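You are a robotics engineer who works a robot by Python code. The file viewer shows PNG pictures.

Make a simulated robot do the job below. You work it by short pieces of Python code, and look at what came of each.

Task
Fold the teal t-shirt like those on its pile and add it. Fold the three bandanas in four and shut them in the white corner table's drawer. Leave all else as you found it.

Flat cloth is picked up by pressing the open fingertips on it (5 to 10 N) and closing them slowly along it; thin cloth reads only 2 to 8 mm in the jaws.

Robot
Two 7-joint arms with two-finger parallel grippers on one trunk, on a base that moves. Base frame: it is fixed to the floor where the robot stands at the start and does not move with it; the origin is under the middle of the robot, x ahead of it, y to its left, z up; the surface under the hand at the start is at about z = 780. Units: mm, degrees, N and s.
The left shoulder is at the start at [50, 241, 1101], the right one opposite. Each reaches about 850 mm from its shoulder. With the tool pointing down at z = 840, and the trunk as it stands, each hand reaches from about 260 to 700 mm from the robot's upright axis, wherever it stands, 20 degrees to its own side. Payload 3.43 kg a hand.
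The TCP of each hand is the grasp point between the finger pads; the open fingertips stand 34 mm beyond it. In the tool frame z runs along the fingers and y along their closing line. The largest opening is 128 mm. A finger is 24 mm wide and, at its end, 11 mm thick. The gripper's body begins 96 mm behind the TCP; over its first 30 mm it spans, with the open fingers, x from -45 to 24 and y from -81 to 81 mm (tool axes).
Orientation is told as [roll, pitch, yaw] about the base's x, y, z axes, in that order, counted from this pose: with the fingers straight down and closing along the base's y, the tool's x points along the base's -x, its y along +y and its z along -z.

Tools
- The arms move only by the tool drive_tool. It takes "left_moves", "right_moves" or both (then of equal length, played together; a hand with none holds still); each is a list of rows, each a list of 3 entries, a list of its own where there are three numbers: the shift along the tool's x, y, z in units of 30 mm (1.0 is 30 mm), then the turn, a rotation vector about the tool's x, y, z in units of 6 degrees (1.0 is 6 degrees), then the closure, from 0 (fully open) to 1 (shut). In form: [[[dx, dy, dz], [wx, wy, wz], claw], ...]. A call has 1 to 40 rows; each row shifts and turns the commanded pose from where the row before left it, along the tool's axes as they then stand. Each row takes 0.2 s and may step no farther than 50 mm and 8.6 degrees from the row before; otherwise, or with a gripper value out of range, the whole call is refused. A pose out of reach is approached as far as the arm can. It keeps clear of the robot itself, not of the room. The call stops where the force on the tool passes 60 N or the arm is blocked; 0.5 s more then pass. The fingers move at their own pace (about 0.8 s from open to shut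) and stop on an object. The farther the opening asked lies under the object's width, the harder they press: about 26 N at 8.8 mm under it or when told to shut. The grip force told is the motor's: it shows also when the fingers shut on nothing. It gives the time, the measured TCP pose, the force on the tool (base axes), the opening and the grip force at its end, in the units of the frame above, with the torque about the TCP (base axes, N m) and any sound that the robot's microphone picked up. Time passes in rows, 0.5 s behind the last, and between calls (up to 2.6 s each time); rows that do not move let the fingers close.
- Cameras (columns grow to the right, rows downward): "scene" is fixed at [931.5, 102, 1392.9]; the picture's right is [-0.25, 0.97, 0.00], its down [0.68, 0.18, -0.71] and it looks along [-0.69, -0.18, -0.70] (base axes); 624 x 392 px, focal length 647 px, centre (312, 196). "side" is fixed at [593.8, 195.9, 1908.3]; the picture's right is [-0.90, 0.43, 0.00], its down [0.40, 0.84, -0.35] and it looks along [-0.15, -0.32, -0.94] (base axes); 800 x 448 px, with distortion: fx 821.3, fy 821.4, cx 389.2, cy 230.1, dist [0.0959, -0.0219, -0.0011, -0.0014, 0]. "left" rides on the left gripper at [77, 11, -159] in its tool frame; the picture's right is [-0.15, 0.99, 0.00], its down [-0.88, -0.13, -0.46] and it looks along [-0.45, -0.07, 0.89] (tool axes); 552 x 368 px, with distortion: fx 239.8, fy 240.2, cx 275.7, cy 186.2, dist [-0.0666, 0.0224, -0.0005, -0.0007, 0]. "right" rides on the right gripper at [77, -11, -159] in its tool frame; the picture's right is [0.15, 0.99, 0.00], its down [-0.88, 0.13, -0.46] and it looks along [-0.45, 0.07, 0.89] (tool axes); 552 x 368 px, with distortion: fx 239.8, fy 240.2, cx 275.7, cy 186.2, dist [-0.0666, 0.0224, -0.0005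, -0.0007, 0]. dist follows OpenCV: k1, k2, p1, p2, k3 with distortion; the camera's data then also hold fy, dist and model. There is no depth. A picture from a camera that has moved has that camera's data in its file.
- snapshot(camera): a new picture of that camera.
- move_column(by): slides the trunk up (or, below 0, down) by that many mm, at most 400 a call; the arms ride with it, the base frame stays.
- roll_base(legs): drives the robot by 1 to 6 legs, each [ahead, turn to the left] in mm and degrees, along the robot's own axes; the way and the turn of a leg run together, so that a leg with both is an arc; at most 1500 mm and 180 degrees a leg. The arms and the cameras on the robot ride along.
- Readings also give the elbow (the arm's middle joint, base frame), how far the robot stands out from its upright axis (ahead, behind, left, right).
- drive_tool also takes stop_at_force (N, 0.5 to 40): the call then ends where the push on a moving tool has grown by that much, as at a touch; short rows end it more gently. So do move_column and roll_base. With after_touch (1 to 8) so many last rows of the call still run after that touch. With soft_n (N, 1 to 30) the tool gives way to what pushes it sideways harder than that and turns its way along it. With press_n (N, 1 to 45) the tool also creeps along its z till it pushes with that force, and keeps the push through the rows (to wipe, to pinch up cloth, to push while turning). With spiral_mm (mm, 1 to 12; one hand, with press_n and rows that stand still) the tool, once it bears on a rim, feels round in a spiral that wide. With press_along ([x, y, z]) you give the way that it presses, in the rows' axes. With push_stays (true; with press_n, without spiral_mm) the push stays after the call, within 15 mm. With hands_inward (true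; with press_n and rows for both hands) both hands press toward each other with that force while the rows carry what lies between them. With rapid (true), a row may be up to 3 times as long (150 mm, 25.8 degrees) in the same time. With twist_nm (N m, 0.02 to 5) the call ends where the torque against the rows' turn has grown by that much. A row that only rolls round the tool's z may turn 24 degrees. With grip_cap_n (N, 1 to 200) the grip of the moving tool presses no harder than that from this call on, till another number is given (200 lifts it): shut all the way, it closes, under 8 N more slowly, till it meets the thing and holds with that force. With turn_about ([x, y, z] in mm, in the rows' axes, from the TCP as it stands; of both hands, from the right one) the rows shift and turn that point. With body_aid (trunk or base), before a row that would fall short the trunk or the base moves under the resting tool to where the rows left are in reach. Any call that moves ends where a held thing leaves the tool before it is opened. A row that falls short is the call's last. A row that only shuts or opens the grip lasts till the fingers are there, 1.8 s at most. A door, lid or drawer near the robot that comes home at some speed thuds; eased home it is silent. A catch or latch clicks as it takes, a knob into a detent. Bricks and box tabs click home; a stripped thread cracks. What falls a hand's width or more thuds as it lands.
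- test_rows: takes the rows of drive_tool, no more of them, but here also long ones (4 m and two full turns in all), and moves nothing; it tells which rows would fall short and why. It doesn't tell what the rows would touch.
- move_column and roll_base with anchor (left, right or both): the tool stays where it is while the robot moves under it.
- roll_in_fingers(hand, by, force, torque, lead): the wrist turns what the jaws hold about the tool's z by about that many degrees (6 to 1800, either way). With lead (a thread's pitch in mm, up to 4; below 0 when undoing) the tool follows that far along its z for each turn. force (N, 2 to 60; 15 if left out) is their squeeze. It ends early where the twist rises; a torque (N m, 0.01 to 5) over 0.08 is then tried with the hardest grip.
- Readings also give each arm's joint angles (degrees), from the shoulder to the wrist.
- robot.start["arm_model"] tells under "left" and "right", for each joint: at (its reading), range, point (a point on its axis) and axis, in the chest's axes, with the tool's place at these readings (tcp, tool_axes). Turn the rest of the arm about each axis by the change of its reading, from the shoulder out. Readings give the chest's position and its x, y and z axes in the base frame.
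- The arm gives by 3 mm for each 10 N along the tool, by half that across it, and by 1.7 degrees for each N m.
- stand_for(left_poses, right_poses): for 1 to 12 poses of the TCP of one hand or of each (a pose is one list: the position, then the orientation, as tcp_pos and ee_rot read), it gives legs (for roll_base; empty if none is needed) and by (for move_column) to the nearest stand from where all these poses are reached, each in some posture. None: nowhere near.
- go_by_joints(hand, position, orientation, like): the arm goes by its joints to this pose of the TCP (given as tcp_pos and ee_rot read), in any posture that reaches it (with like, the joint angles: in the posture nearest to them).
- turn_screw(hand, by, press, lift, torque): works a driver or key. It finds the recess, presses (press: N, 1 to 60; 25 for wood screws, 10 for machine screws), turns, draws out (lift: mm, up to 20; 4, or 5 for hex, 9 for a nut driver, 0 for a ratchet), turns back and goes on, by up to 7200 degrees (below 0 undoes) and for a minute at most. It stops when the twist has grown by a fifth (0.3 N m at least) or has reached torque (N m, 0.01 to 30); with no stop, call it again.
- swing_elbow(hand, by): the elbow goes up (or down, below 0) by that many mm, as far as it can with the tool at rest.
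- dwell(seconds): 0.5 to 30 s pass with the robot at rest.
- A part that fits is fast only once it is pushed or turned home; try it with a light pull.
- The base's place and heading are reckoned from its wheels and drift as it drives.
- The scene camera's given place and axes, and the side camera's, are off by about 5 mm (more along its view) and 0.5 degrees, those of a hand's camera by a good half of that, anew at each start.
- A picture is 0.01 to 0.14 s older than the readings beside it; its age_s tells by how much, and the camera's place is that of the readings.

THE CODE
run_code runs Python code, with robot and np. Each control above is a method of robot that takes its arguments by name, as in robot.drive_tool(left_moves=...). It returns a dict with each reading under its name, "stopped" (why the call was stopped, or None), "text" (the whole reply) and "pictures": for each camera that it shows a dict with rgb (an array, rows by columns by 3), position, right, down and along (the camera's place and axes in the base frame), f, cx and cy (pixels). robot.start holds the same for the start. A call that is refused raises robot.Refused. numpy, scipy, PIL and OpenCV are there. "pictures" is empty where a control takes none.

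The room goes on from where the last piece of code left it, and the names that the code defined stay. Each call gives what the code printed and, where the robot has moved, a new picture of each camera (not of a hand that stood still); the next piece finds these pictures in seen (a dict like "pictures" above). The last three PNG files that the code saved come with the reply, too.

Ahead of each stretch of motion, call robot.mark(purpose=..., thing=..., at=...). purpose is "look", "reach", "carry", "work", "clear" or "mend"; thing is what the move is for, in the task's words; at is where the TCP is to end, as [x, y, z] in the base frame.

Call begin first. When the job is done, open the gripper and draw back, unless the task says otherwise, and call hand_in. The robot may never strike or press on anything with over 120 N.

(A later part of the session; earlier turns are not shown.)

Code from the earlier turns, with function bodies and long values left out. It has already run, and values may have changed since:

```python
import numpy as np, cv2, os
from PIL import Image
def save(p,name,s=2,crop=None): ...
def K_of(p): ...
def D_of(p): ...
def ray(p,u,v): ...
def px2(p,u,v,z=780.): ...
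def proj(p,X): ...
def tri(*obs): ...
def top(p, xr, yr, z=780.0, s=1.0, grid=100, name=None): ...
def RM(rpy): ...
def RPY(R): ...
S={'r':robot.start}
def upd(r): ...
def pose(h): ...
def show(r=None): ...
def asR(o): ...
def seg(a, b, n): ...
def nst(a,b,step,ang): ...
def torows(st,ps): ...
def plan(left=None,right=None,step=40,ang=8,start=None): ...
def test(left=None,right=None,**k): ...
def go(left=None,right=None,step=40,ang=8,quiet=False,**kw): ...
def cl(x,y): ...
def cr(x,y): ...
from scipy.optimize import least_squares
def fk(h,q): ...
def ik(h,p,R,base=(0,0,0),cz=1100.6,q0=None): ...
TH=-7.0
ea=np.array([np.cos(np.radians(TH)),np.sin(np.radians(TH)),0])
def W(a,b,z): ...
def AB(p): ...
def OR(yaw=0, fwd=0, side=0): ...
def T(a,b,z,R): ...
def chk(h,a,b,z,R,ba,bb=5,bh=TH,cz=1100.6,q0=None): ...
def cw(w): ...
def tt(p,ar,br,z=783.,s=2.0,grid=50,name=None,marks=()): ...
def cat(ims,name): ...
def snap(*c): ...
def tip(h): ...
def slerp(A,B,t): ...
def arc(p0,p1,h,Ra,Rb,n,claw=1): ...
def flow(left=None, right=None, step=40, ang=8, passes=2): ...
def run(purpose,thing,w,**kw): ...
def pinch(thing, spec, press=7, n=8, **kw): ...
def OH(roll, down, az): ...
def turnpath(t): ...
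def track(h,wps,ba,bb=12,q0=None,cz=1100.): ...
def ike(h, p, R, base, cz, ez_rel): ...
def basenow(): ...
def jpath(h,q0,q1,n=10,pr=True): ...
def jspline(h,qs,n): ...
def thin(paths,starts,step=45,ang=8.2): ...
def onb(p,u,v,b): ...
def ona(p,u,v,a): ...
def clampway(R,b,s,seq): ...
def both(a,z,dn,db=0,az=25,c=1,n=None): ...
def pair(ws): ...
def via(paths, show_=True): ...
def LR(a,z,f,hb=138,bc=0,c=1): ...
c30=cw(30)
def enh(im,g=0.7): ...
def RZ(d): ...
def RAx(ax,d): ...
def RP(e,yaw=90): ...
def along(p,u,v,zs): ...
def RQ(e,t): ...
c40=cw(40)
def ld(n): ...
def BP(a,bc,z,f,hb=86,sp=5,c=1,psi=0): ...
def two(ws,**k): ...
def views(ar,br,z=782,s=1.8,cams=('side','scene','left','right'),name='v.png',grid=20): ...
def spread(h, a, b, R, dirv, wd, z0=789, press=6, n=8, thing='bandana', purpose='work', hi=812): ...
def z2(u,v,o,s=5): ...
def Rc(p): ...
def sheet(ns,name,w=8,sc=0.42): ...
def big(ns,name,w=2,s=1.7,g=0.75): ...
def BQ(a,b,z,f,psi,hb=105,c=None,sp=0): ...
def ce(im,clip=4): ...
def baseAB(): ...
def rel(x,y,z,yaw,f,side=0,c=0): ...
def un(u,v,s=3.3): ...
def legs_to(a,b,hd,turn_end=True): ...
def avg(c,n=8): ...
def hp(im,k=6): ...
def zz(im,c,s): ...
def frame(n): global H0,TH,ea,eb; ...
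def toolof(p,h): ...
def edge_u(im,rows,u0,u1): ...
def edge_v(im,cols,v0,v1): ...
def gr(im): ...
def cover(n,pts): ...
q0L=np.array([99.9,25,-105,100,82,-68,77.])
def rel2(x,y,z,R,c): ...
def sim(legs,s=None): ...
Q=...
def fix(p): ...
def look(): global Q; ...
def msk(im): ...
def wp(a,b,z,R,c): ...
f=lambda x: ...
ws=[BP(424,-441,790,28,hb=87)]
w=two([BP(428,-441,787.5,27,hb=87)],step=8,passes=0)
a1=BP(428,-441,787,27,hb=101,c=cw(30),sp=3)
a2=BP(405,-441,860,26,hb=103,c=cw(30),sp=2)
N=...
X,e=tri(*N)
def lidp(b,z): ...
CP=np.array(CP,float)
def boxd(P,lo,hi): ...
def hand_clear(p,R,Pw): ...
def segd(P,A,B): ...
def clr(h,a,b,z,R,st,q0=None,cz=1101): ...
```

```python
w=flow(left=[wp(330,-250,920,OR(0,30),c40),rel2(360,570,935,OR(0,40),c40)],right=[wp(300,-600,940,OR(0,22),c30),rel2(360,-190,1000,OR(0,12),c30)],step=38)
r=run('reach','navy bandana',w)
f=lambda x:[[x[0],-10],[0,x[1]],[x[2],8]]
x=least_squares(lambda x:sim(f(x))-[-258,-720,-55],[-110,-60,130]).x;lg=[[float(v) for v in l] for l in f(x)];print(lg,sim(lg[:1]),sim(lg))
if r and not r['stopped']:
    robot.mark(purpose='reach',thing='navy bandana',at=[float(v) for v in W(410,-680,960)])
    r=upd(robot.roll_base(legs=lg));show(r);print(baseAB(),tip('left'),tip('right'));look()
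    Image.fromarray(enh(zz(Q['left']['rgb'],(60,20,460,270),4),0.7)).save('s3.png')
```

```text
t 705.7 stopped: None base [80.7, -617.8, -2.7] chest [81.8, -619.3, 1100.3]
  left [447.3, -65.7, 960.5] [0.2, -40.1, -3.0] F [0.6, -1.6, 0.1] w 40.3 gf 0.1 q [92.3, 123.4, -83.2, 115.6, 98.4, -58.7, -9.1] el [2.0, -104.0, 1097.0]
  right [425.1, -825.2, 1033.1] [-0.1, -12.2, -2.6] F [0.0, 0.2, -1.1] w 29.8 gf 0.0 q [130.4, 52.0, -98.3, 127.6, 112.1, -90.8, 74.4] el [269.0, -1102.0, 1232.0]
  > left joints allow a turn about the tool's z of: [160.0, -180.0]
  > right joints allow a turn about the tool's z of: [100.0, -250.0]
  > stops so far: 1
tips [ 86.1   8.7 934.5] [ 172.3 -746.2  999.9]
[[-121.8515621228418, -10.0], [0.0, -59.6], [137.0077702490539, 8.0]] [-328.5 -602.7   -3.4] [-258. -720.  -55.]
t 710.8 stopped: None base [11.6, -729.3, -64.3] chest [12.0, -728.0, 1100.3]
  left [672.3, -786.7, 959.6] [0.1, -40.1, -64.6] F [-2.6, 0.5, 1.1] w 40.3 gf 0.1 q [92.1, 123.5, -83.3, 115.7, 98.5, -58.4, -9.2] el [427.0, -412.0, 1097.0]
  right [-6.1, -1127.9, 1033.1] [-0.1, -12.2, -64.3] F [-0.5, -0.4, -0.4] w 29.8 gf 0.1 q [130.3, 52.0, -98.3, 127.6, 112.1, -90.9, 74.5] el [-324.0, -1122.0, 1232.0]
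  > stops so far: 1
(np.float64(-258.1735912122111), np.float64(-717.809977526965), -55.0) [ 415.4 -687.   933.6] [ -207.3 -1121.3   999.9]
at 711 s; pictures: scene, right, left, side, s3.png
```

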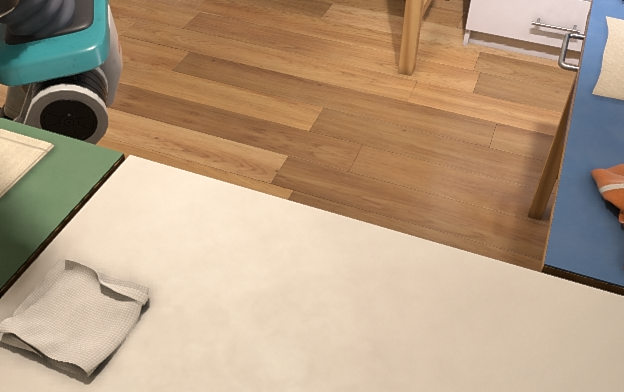

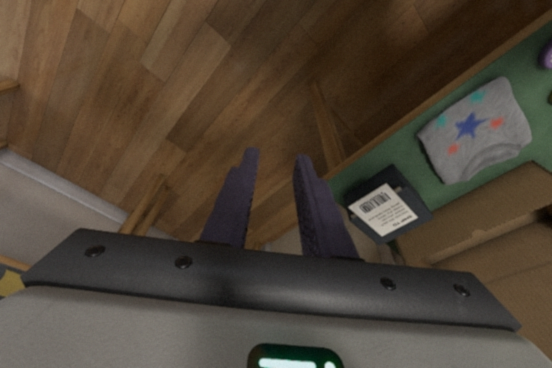

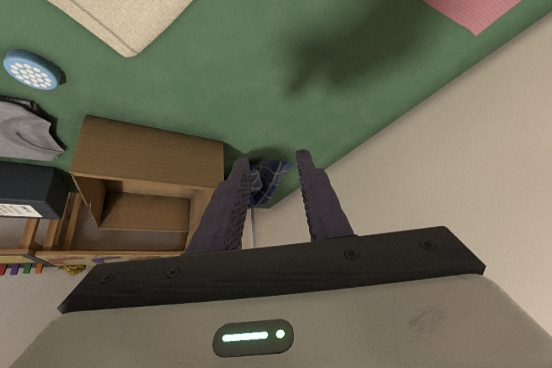

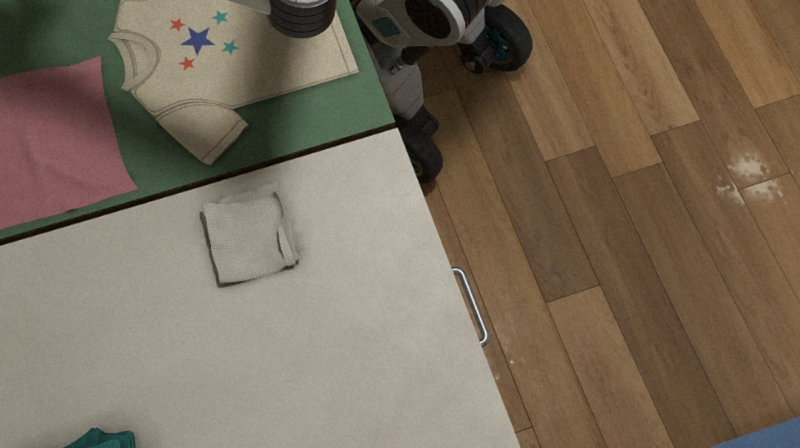

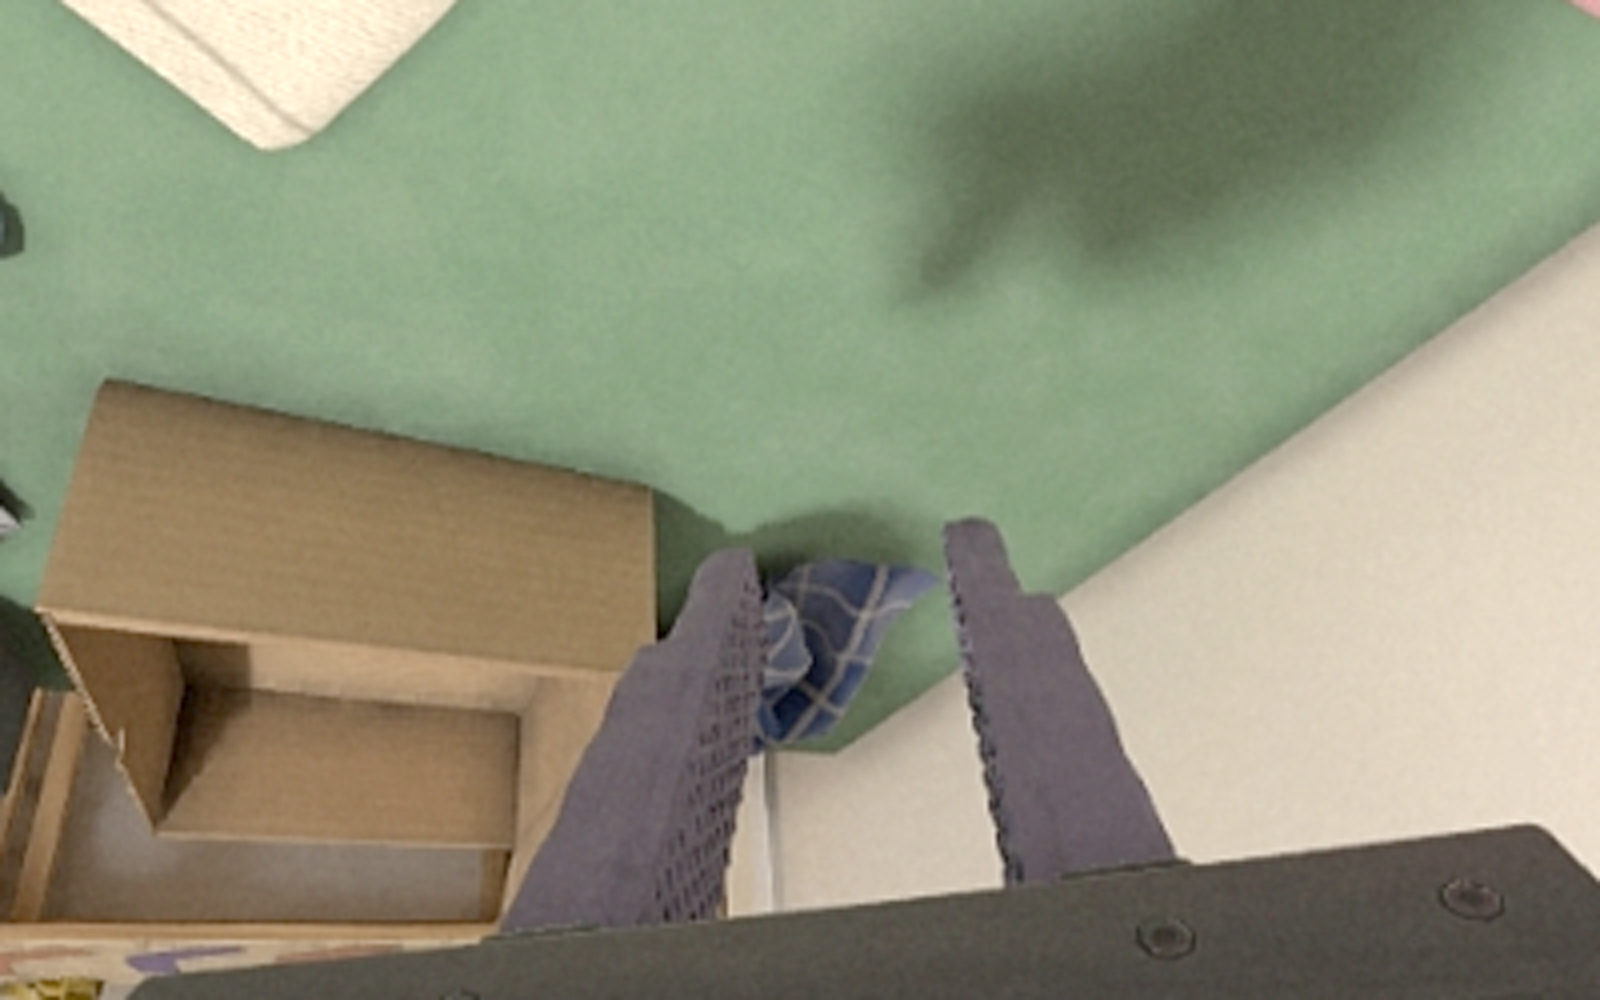

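```python
Ln=Q['left']
print(AB(px2(Ln,86.3,114.8,780)),AB(px2(Ln,222.6,141.5,780)),AB(px2(Ln,268.6,207.5,780)),AB(px2(Ln,459,75,780)))
st=baseAB();Rn=RZ(-80)@OR(0,46)
clr('left',565,-815,845,Rn,st,q0=np.array(S['r']['left_joint angles']))
w=flow(left=[wp(520,-740,890,RZ(-70)@OR(0,44),c40),wp(568,-815,845,Rn,c40)],step=24)
r=run('reach','navy bandana',w)
Ln2=avg('left',6);Image.fromarray(enh(zz(Ln2['rgb'],(130,70,430,260),5),0.65)).save('s1.png')
```

```text
[ 225.4 -886.5  780. ] [ 430.7 -887.5  780. ] [  687.9 -1210.5   780. ] [ 694.7 -605.8  780. ]
left (565, -815, 845) err 0 [ 70.  79. -79.  51. 136. -58. -70.] hand 57 forearm 157 elbow [ 257. -509. 1078.] wrist [ 531. -624. 1033.]
t 713.5 stopped: None base [11.8, -729.8, -64.3] chest [12.0, -728.1, 1100.4]
  left [810.5, -933.8, 869.1] [0.1, -45.9, -89.5] F [0.4, -1.9, -0.7] w 40.3 gf 0.1 q [87.4, 78.4, -102.7, 50.0, 144.1, -56.4, -72.8] el [556.0, -612.0, 1092.0]
  right [-6.0, -1128.0, 1033.3] [-0.1, -12.2, -64.3] F [-0.7, -0.1, -0.1] w 29.8 gf 0.1 q [130.3, 52.0, -98.3, 127.6, 112.1, -90.9, 74.5] el [-324.0, -1122.0, 1232.0]
  > left joints allow a turn about the tool's z of: [100.0, -250.0]
  > stops so far: 1
tips [ 567.3 -815.9  845.4] [ -207.2 -1121.4  1000.1]
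left noise 3.826058474342681
at 713 s; pictures: scene, left, side, s1.png
```

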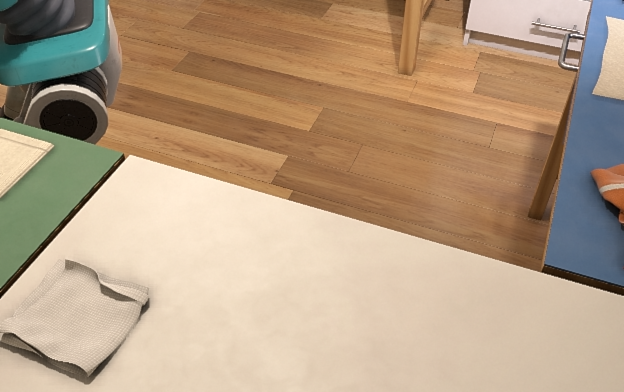

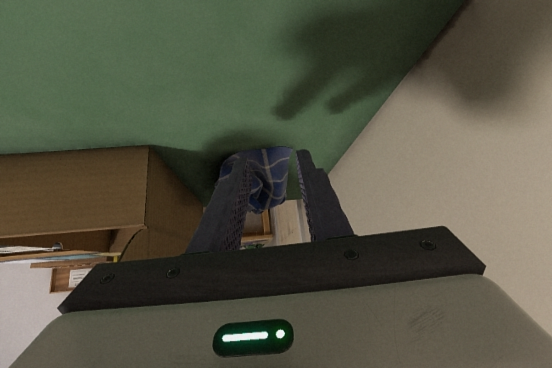

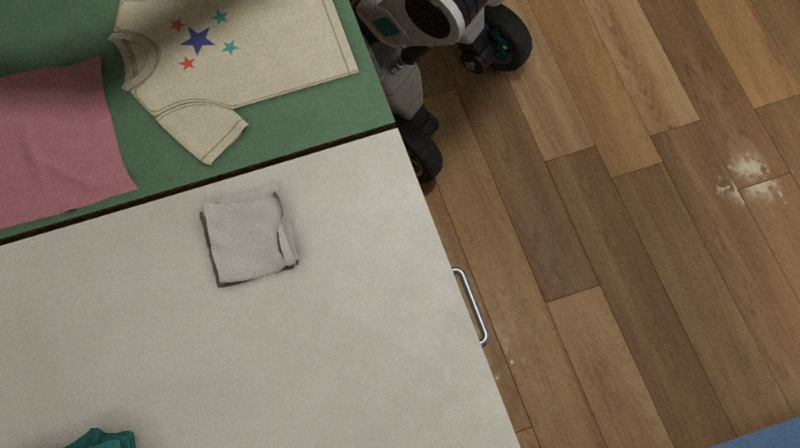

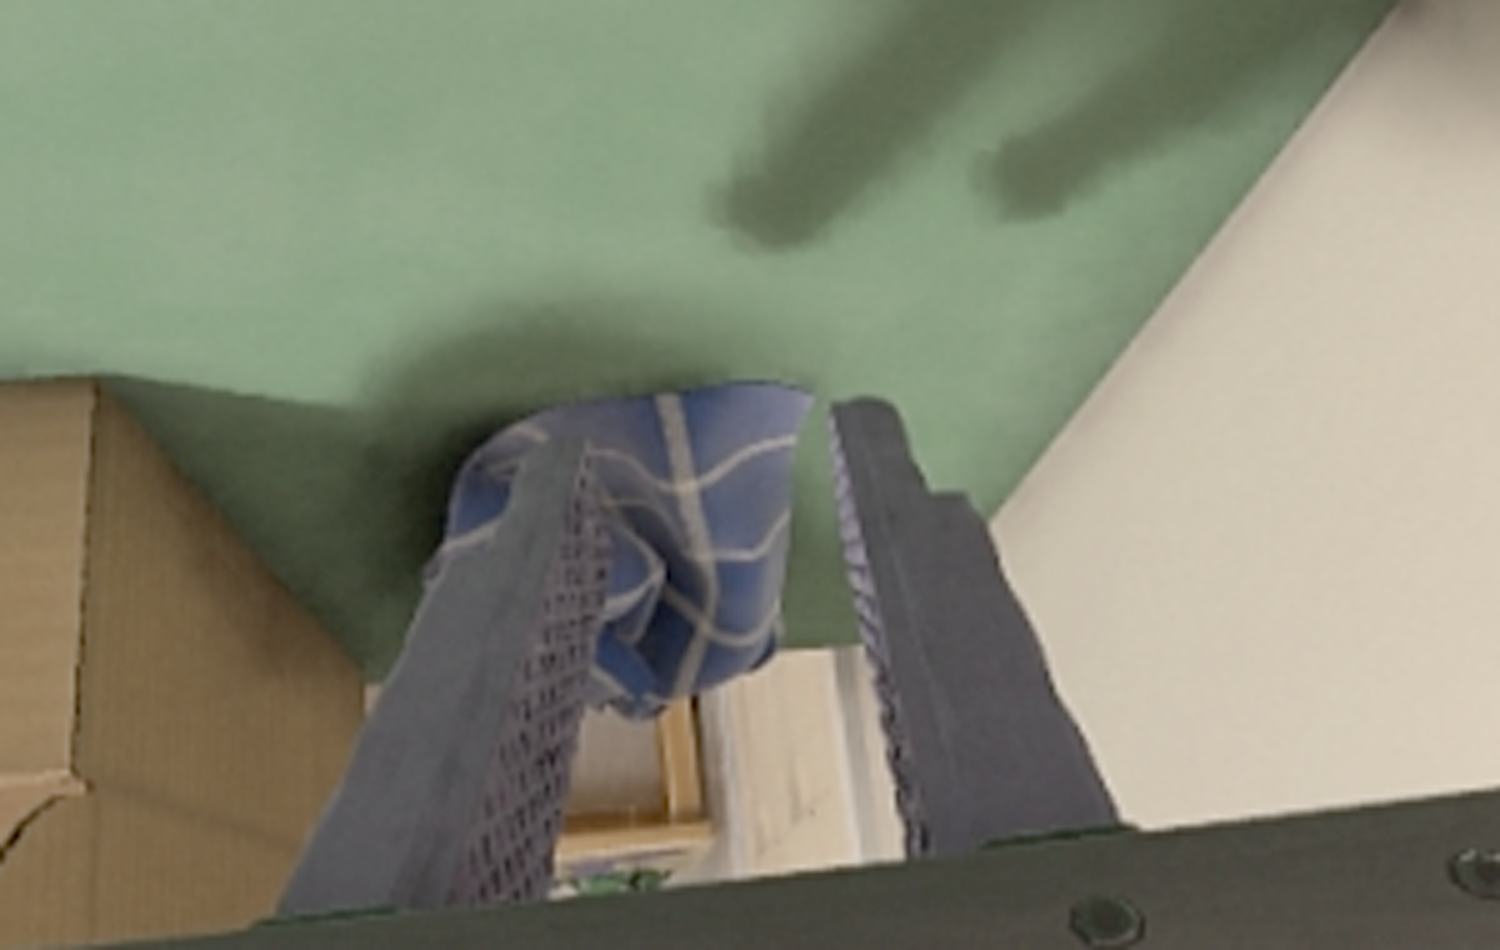

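```python
import inspect
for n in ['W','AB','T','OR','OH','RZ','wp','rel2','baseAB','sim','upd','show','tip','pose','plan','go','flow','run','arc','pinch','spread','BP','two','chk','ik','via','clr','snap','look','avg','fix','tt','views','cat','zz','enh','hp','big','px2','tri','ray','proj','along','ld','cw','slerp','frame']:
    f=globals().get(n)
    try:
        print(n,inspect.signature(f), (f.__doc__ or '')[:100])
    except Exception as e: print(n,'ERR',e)
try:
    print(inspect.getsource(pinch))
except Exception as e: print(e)
look()
print(Q.keys())
```

```text
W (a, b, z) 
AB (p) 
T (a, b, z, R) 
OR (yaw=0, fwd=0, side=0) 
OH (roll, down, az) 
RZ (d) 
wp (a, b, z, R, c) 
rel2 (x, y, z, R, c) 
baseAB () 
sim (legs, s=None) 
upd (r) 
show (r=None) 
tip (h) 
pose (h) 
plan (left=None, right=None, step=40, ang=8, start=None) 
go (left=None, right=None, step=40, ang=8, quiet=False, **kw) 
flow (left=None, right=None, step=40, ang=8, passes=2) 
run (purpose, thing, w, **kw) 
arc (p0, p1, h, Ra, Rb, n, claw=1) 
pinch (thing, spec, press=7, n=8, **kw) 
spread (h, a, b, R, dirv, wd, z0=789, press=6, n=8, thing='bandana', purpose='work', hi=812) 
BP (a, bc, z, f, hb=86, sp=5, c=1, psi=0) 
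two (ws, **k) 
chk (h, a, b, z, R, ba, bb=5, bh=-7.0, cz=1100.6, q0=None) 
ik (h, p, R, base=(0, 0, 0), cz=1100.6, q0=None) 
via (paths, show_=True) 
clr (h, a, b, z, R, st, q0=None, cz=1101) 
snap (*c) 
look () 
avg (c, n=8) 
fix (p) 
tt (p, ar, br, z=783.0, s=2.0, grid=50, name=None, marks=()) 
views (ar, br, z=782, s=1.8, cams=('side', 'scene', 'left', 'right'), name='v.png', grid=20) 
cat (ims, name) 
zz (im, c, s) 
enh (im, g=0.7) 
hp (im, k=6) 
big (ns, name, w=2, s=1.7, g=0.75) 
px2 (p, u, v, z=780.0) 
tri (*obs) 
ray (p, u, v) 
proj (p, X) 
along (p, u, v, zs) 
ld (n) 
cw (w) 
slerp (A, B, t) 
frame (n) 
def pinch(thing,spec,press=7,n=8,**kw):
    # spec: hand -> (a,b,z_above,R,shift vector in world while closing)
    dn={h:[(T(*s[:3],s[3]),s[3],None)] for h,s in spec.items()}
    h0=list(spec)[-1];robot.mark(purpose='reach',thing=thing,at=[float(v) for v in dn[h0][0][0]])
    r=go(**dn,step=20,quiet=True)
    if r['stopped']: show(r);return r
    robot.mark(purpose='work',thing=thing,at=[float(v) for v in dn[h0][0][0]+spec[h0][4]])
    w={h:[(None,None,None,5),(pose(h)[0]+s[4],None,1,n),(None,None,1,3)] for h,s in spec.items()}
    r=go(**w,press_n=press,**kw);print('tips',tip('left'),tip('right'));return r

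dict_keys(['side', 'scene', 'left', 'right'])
at 713 s; pictures: none, as the robot has not moved
```

```python
from PIL import Image
def pim(p): return Image.fromarray(np.asarray(p['rgb']).astype(np.uint8))
a=pim(Q['side']).resize((1600,896),Image.LANCZOS); a.save('s1.png')
a=pim(Q['scene']).resize((1248,784),Image.LANCZOS); a.save('s2.png')
a=pim(Q['left']).resize((1380,920),Image.LANCZOS); a.save('s3.png')
print(tip('left'),tip('right'),baseAB())
```

```text
[ 567.3 -815.9  845.4] [ -207.2 -1121.4  1000.1] (np.float64(-258.15743083010074), np.float64(-717.9086630986058), -55.0)
at 713 s; pictures: s1.png, s2.png, s3.png
```

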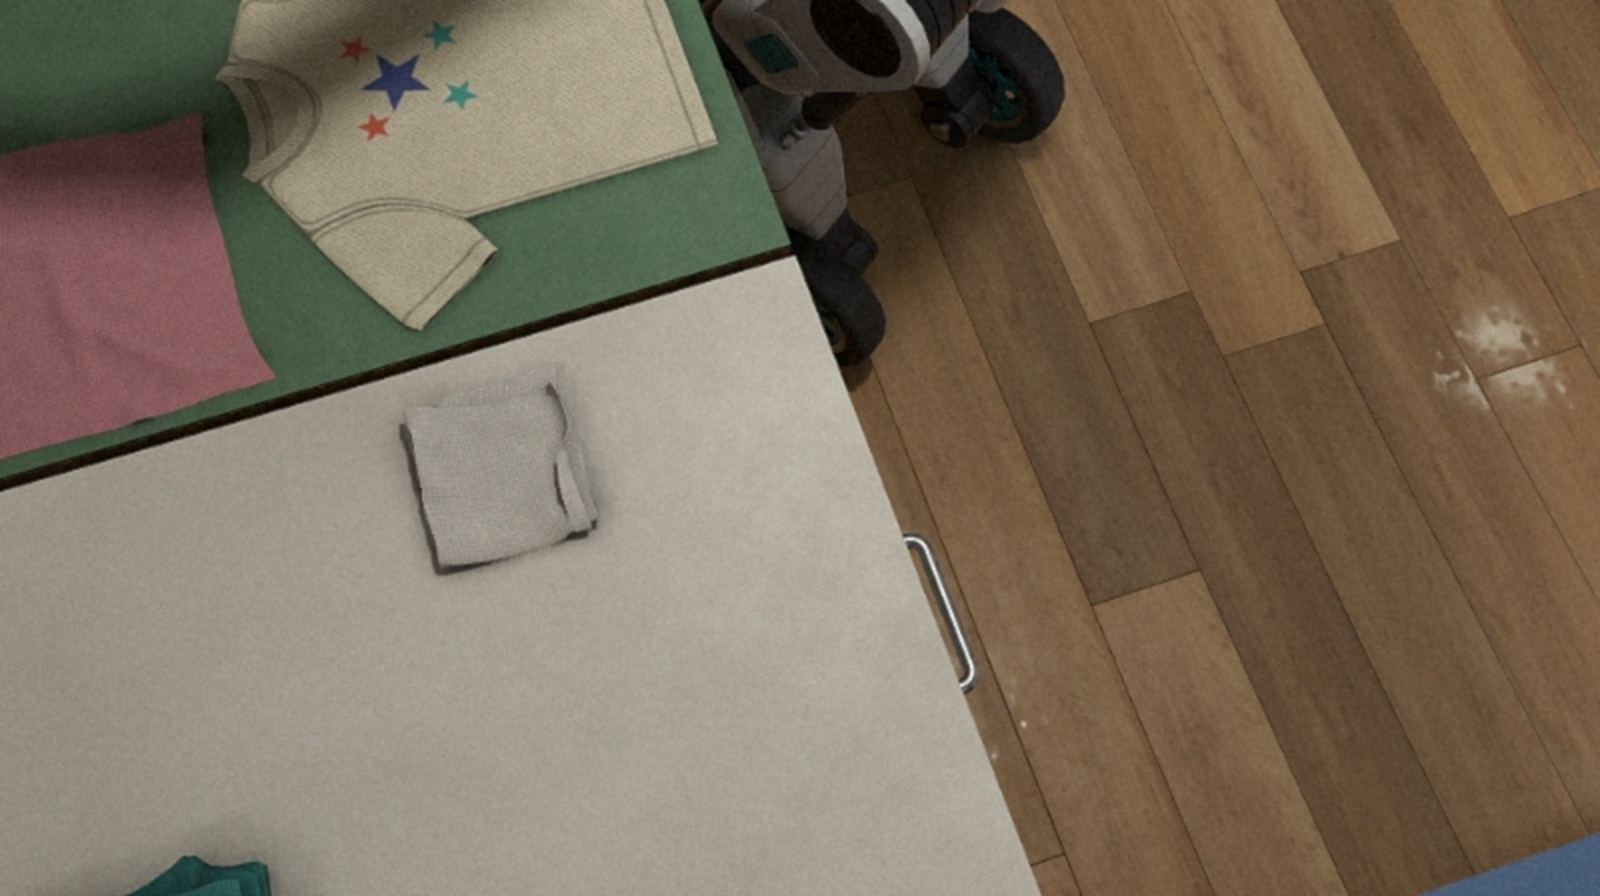

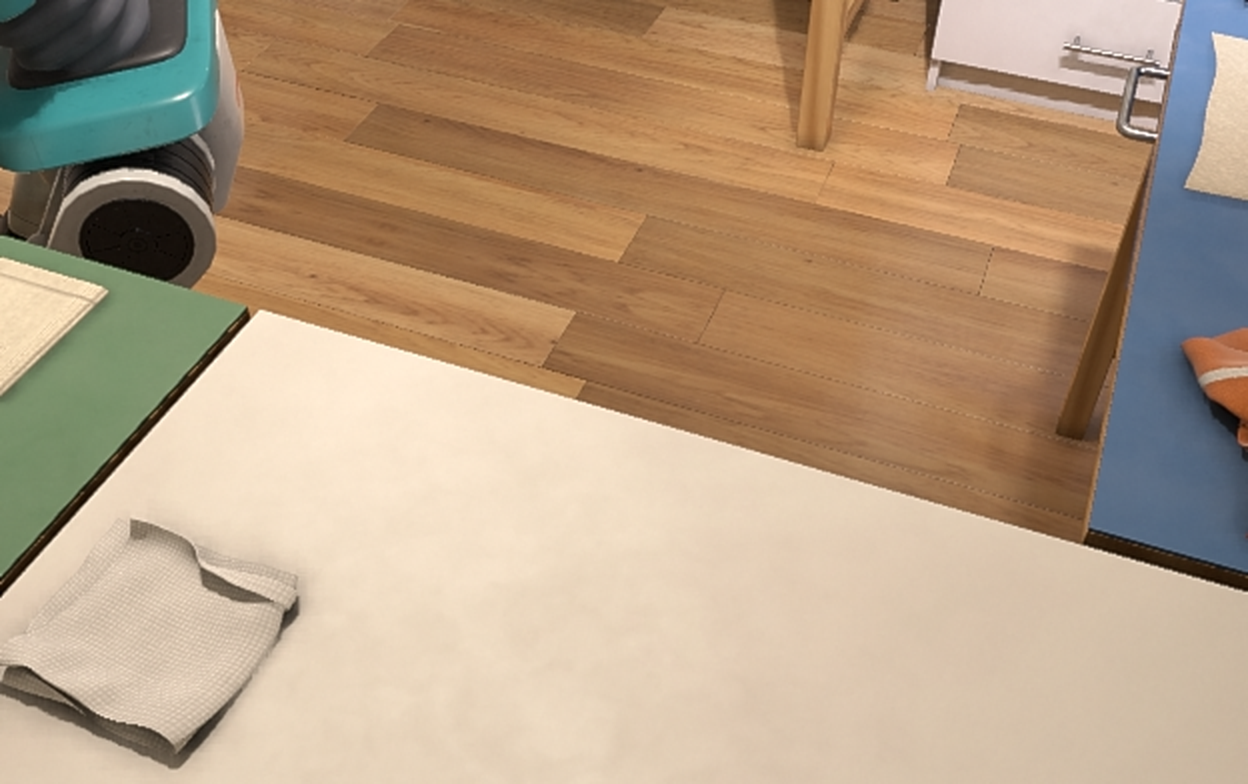

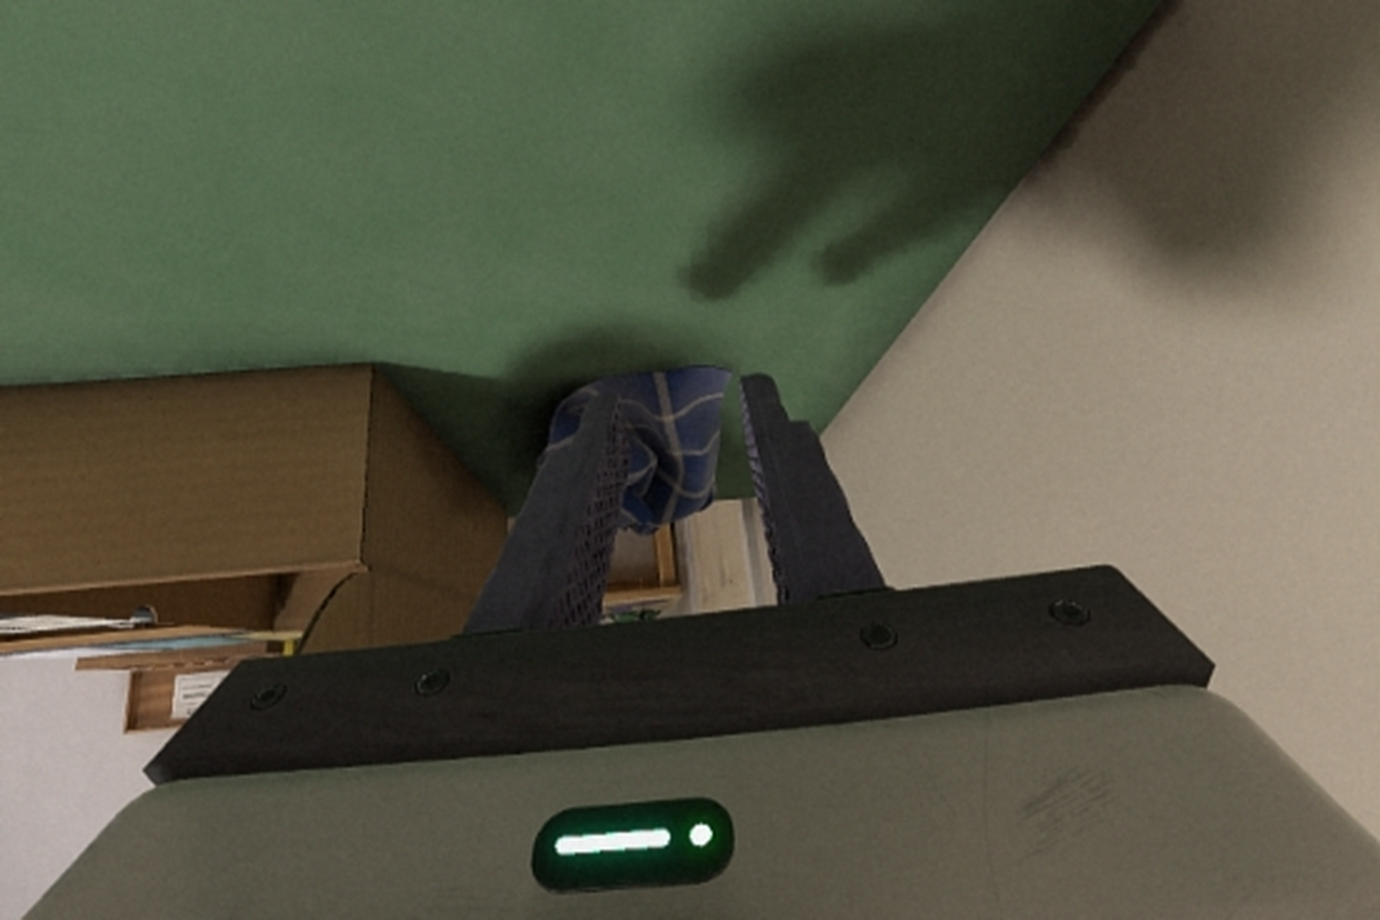

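```python
Ln2a=avg('left',8)
im=zz(enh(Ln2a['rgb'],0.6),(190,115,330,235),9);Image.fromarray(im).save('s4.png')
try:
    im=zz(enh(Ln['rgb'],0.6),(220,125,360,245),9);Image.fromarray(im).save('s1.png')
except Exception as e: print(e)
X,e=tri((Ln2a,292,149),(Ln,295,164));print(AB(X),e)
print(along(Ln2a,292,149,[782,790,800,810]))
print(along(Ln,295,164,[782,790,800,810]))
```

```text
left noise 3.5067689117096617
[ 602.3 -911.4  785.7] [np.float64(1.063531344026145), np.float64(1.0635313440260385)]
[[605.0, -921.0, 782.0], [601.0, -905.0, 790.0], [597.0, -884.0, 800.0], [593.0, -864.0, 810.0]]
[[605.0, -915.0, 782.0], [596.0, -903.0, 790.0], [585.0, -888.0, 800.0], [573.0, -872.0, 810.0]]
at 713 s; pictures: s4.png, s1.png
```

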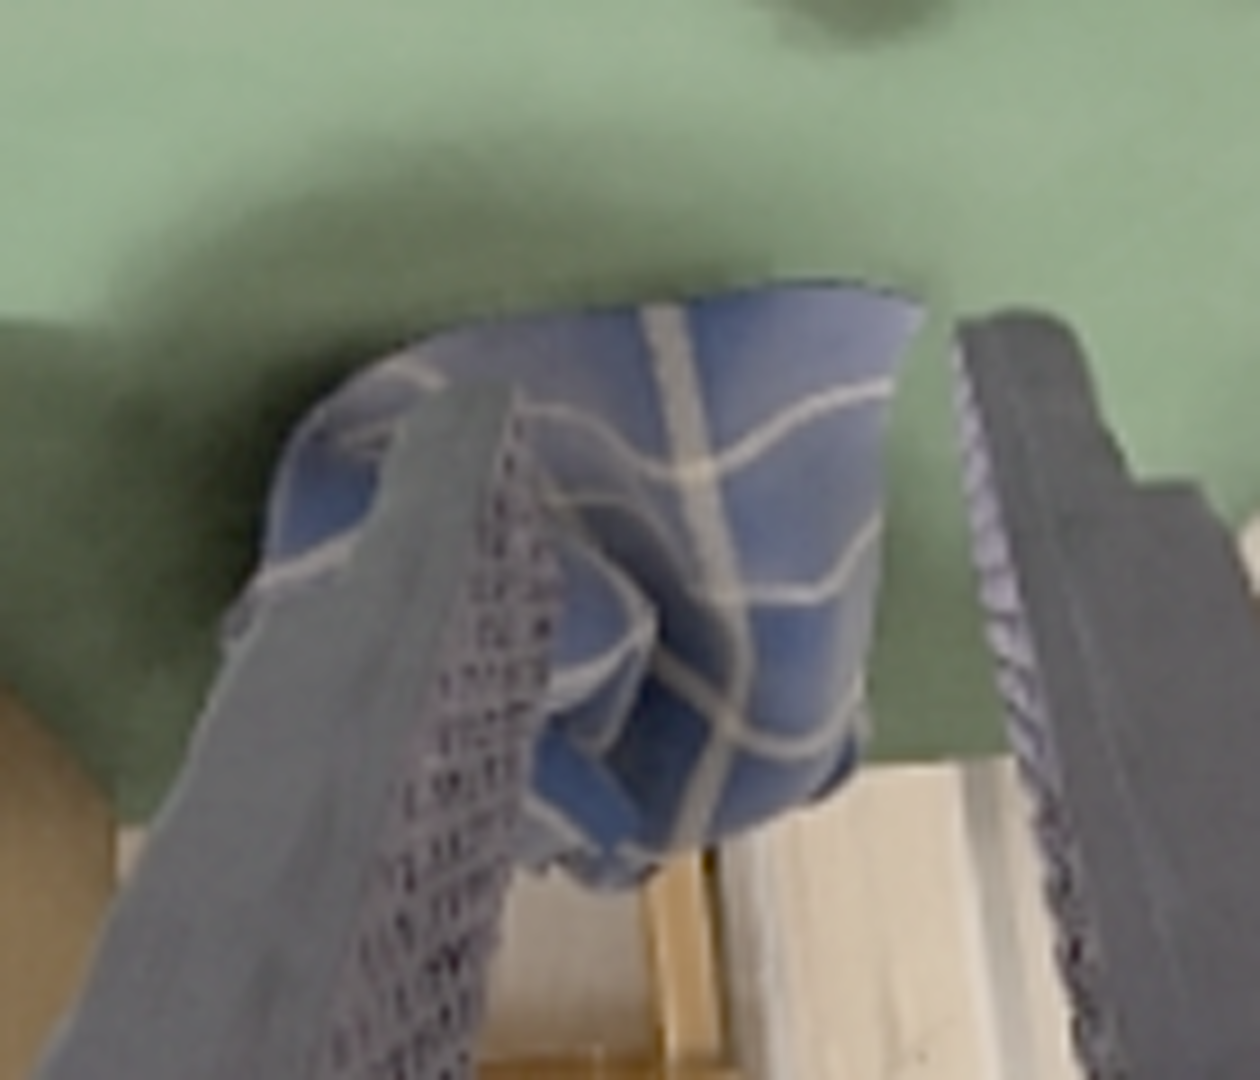

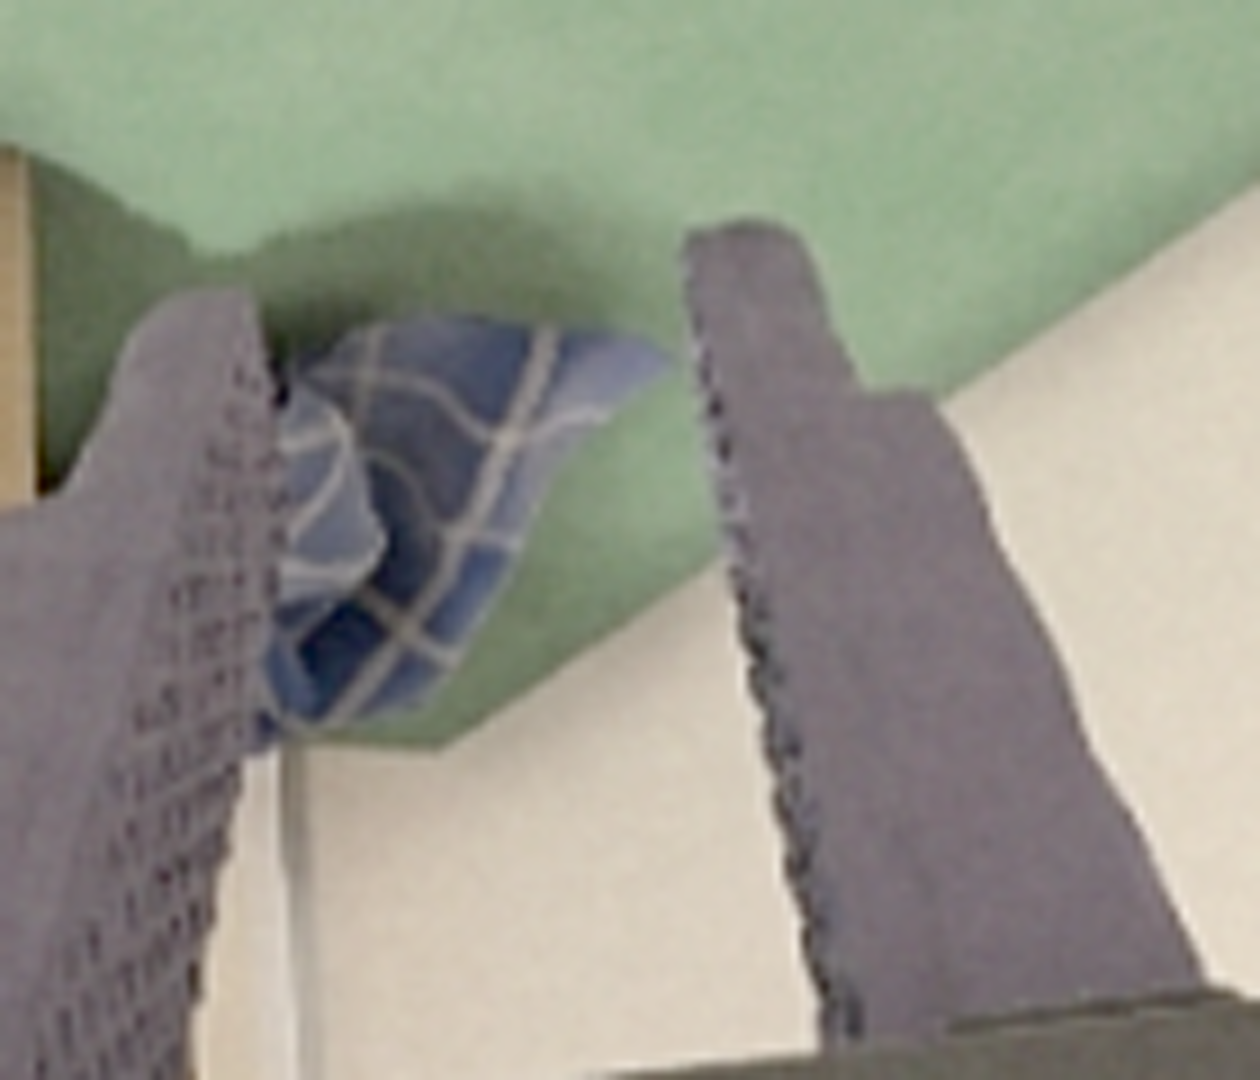

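```python
F={'corner':((922,308),(675,358)),'thick-edge':((662,305),(543,325)),'x1':((690,470),(505,437)),'thin1-edge':((892,388),(603,415)),'x2':((725,595),(455,540)),'thin2-edge':((880,520),(523,543)),'x3':((730,720),(408,635))}
for k,(p,q) in F.items():
    X,e=tri((Ln2a,190+(p[0]+.5)/9-.5,115+(p[1]+.5)/9-.5),(Ln,220+(q[0]+.5)/9-.5,125+(q[1]+.5)/9-.5));print(k,AB(X).round(),np.round(e,1))
print(AB(Ln['position']),AB(Ln2a['position']))
show()
```

```text
corner [ 603. -914.  785.] [0.6 0.6]
thick-edge [ 564. -912.  783.] [0.1 0.1]
x1 [ 568. -941.  798.] [0.2 0.2]
thin1-edge [ 603. -949.  782.] [0. 0.]
x2 [ 575. -985.  805.] [1. 1.]
thin2-edge [  609. -1006.   789.] [4.5 4.5]
x3 [  577. -1018.   819.] [1.1 1.1]
[ 319.9 -529.7 1033.4] [ 545.1 -624.2  926. ]
t 713.5 stopped: None base [11.8, -729.8, -64.3] chest [12.0, -728.1, 1100.4]
  left [810.5, -933.8, 869.1] [0.1, -45.9, -89.5] F [0.4, -1.9, -0.7] w 40.3 gf 0.1 q [87.4, 78.4, -102.7, 50.0, 144.1, -56.4, -72.8] el [556.0, -612.0, 1092.0]
  right [-6.0, -1128.0, 1033.3] [-0.1, -12.2, -64.3] F [-0.7, -0.1, -0.1] w 29.8 gf 0.1 q [130.3, 52.0, -98.3, 127.6, 112.1, -90.9, 74.5] el [-324.0, -1122.0, 1232.0]
  > left joints allow a turn about the tool's z of: [100.0, -250.0]
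  > stops so far: 1
at 713 s; pictures: none, as the robot has not moved
```

```python
print([AB(px2(Ln2a,u/2.5,v/2.5)).round() for u,v in[(1000,213),(830,430),(1160,10)]])
st=baseAB();q0=np.array(S['r']['left_joint angles'])
Rn=RZ(-80)@OR(0,46)
for az,tl in[(-80,46),(-80,42),(-80,38)]:
    R=RZ(az)@OR(0,tl)
    q=clr('left',588,-934,790,R,st,q0)
print(S['r']['trunk travel left (down, up)'])
for P_ in[(570,-830,880,-78,48),(520,-740,1020,-65,55),(430,-700,1200,-45,70),(330,-720,1380,-40,85)]:
    q=clr('left',*P_[:3],RZ(P_[3])@OR(0,P_[4]),st,q)
print(AB(px2(Q['scene'],815/2,150/2,0)),AB(px2(Q['scene'],930/2,88/2,0)),AB(px2(Q['scene'],1070/2,436/2,0)))
```

```text
[array([ 694., -800.,  780.]), array([  696., -1034.,   780.]), array([ 694., -723.,  780.])]
left (588, -934, 790) err 0 [ 75.  46. -96.   9. 152. -62. -81.] hand 47 forearm 42 elbow [ 267. -680. 1039.] wrist [ 554. -743.  978.]
left (588, -934, 790) err 2 [  77.   45. -101.    8.  151.  -63.  -78.] hand 48 forearm 29 elbow [ 266. -689. 1045.] wrist [ 554. -756.  991.]
left (588, -934, 790) err 5 [  79.   44. -101.    8.  145.  -64.  -74.] hand 48 forearm 17 elbow [ 265. -696. 1051.] wrist [ 553. -769. 1003.]
[-272.0, 129.0]
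left (570, -830, 880) err 39 [ 84.  56. -98.   4. 150. -80. -83.] hand 44 forearm 133 elbow [ 277. -636. 1078.] wrist [ 577. -632. 1060.]
left (520, -740, 1020) err 110 [ 112.   65. -105.    4.  139.  -95.  -73.] hand 62 forearm 253 elbow [ 272. -576. 1150.] wrist [ 562. -515. 1197.]
left (430, -700, 1200) err 201 [ 157.   56. -109.    4.  106. -103.  -48.] hand 182 forearm 382 elbow [ 215. -543. 1272.] wrist [ 457. -453. 1427.]
left (330, -720, 1380) err 0 [168.  87. -83. 118.  77. -98.  32.] hand 300 forearm 390 elbow [ 224. -448. 1138.] wrist [ 124. -547. 1404.]
[-1498.1  -193.4     0. ] [-1792.3   -37.3     0. ] [-920.1  354.8    0. ]
at 713 s; pictures: none, as the robot has not moved
```

```python
w=flow(left=[wp(580,-895,828,Rn,cw(30)),wp(588,-933,797,Rn,cw(30))],step=30,passes=1)
r=run('reach','navy bandana',w,step=30)
if r and not r['stopped']:
    Lp=avg('left',4)
    im=enh(Lp['rgb'],0.6);Image.fromarray(zz(im,(160,80,380,250),6)).save('s2.png')
```

```text
t 714.9 stopped: None base [15.4, -729.1, -64.1] chest [12.0, -728.0, 1099.9]
  left [812.1, -1051.4, 820.4] [-0.2, -46.0, -88.9] F [-0.8, -1.5, 0.7] w 30.1 gf 0.1 q [75.0, 50.9, -89.2, 17.3, 143.5, -59.7, -76.9] el [545.0, -753.0, 1045.0]
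  right [-5.9, -1127.9, 1033.5] [-0.2, -12.2, -64.3] F [-0.8, -0.7, -1.3] w 29.8 gf 0.1 q [130.4, 51.9, -98.2, 127.5, 112.2, -91.0, 74.5] el [-323.0, -1122.0, 1232.0]
  > left joints allow a turn about the tool's z of: [90.0, -250.0]
  > stops so far: 1
tips [ 588.  -931.7  796.8] [ -207.2 -1121.3  1000.3]
left noise 2.6538171884155357
at 715 s; pictures: scene, left, side, s2.png
```

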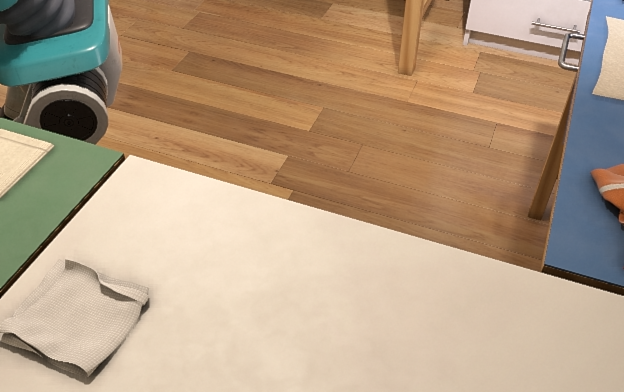

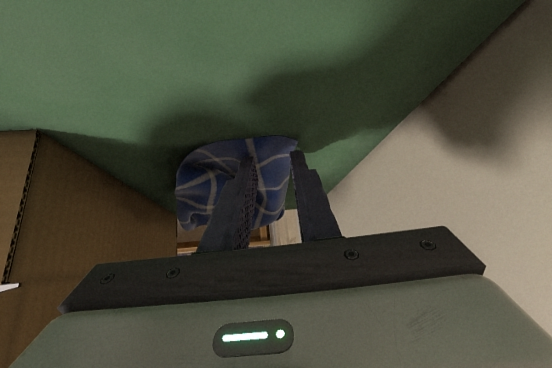

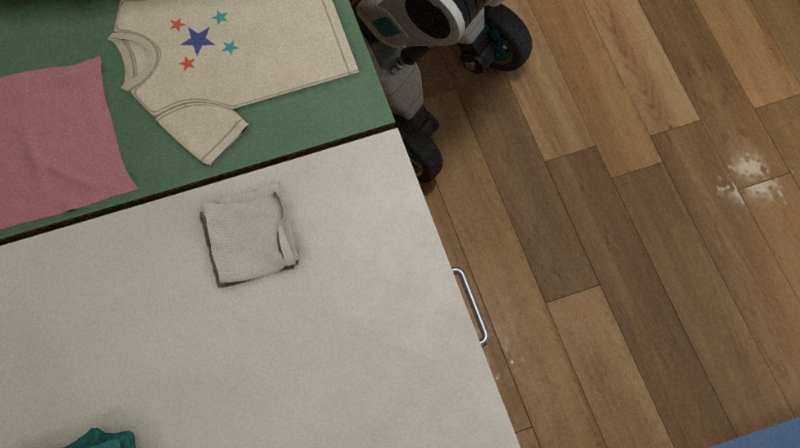

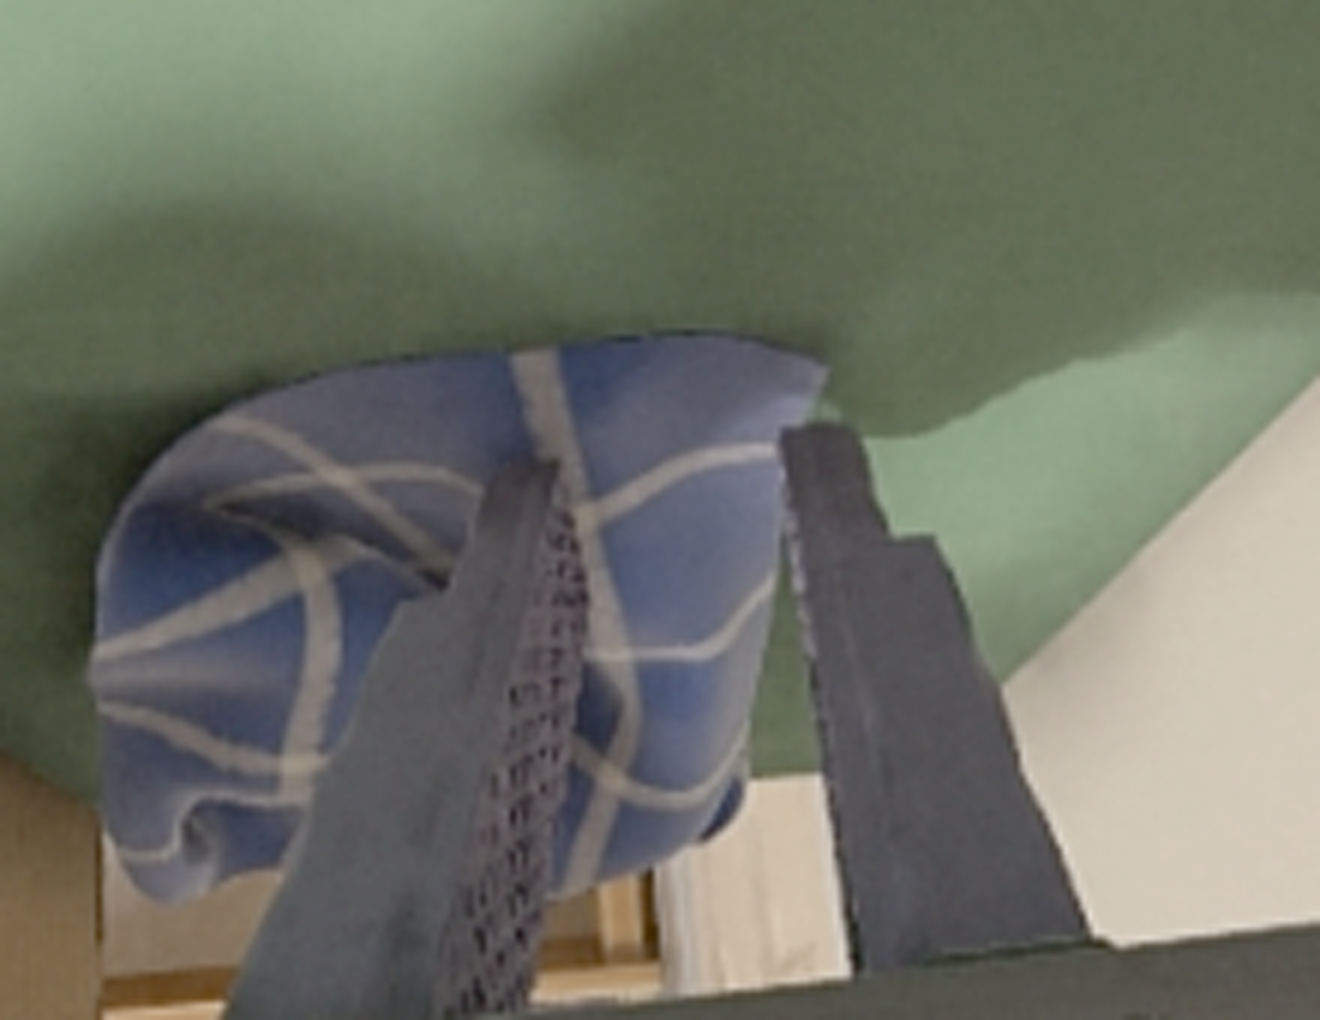

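```python
p,R=pose('left');pa=(R.T@np.array([0,0,-1.])).tolist()
ya=R[:,1]*np.sign(R[:,1]@(-ea))
p1=p+np.array([0,0,-5.])+ya*3
robot.mark(purpose='work',thing='navy bandana',at=[float(v) for v in p1+ya*8])
r=go(left=[(p1,None,None,2),(None,None,None,4),(p1+ya*8,None,1,9),(None,None,1,3)],press_n=7,press_along=pa)
print(tip('left'))
Lp=avg('left',3)
im=enh(Lp['rgb'],0.6);Image.fromarray(zz(im,(160,80,380,250),6)).save('s3.png')
```

```text
t 723.8 stopped: None base [15.4, -729.1, -64.1] chest [11.4, -728.0, 1099.9]
  left [803.0, -1052.5, 813.1] [0.1, -46.5, -89.0] F [-0.1, -0.4, 6.9] w 4.8 gf 2.7 q [73.3, 55.5, -88.5, 27.5, 142.5, -54.2, -74.1] el [551.0, -729.0, 1045.0]
  right [-6.6, -1127.9, 1033.4] [-0.1, -12.2, -64.3] F [0.0, -0.8, -1.1] w 29.8 gf 0.0 q [130.4, 52.0, -98.2, 127.5, 112.2, -91.0, 74.5] el [-323.0, -1122.0, 1232.0]
  > left joints allow a turn about the tool's z of: [100.0, -250.0]
  > stops so far: 1
[ 579.3 -934.5  789.7]
left noise 3.6295604951434726
at 724 s; pictures: scene, left, side, s3.png
```

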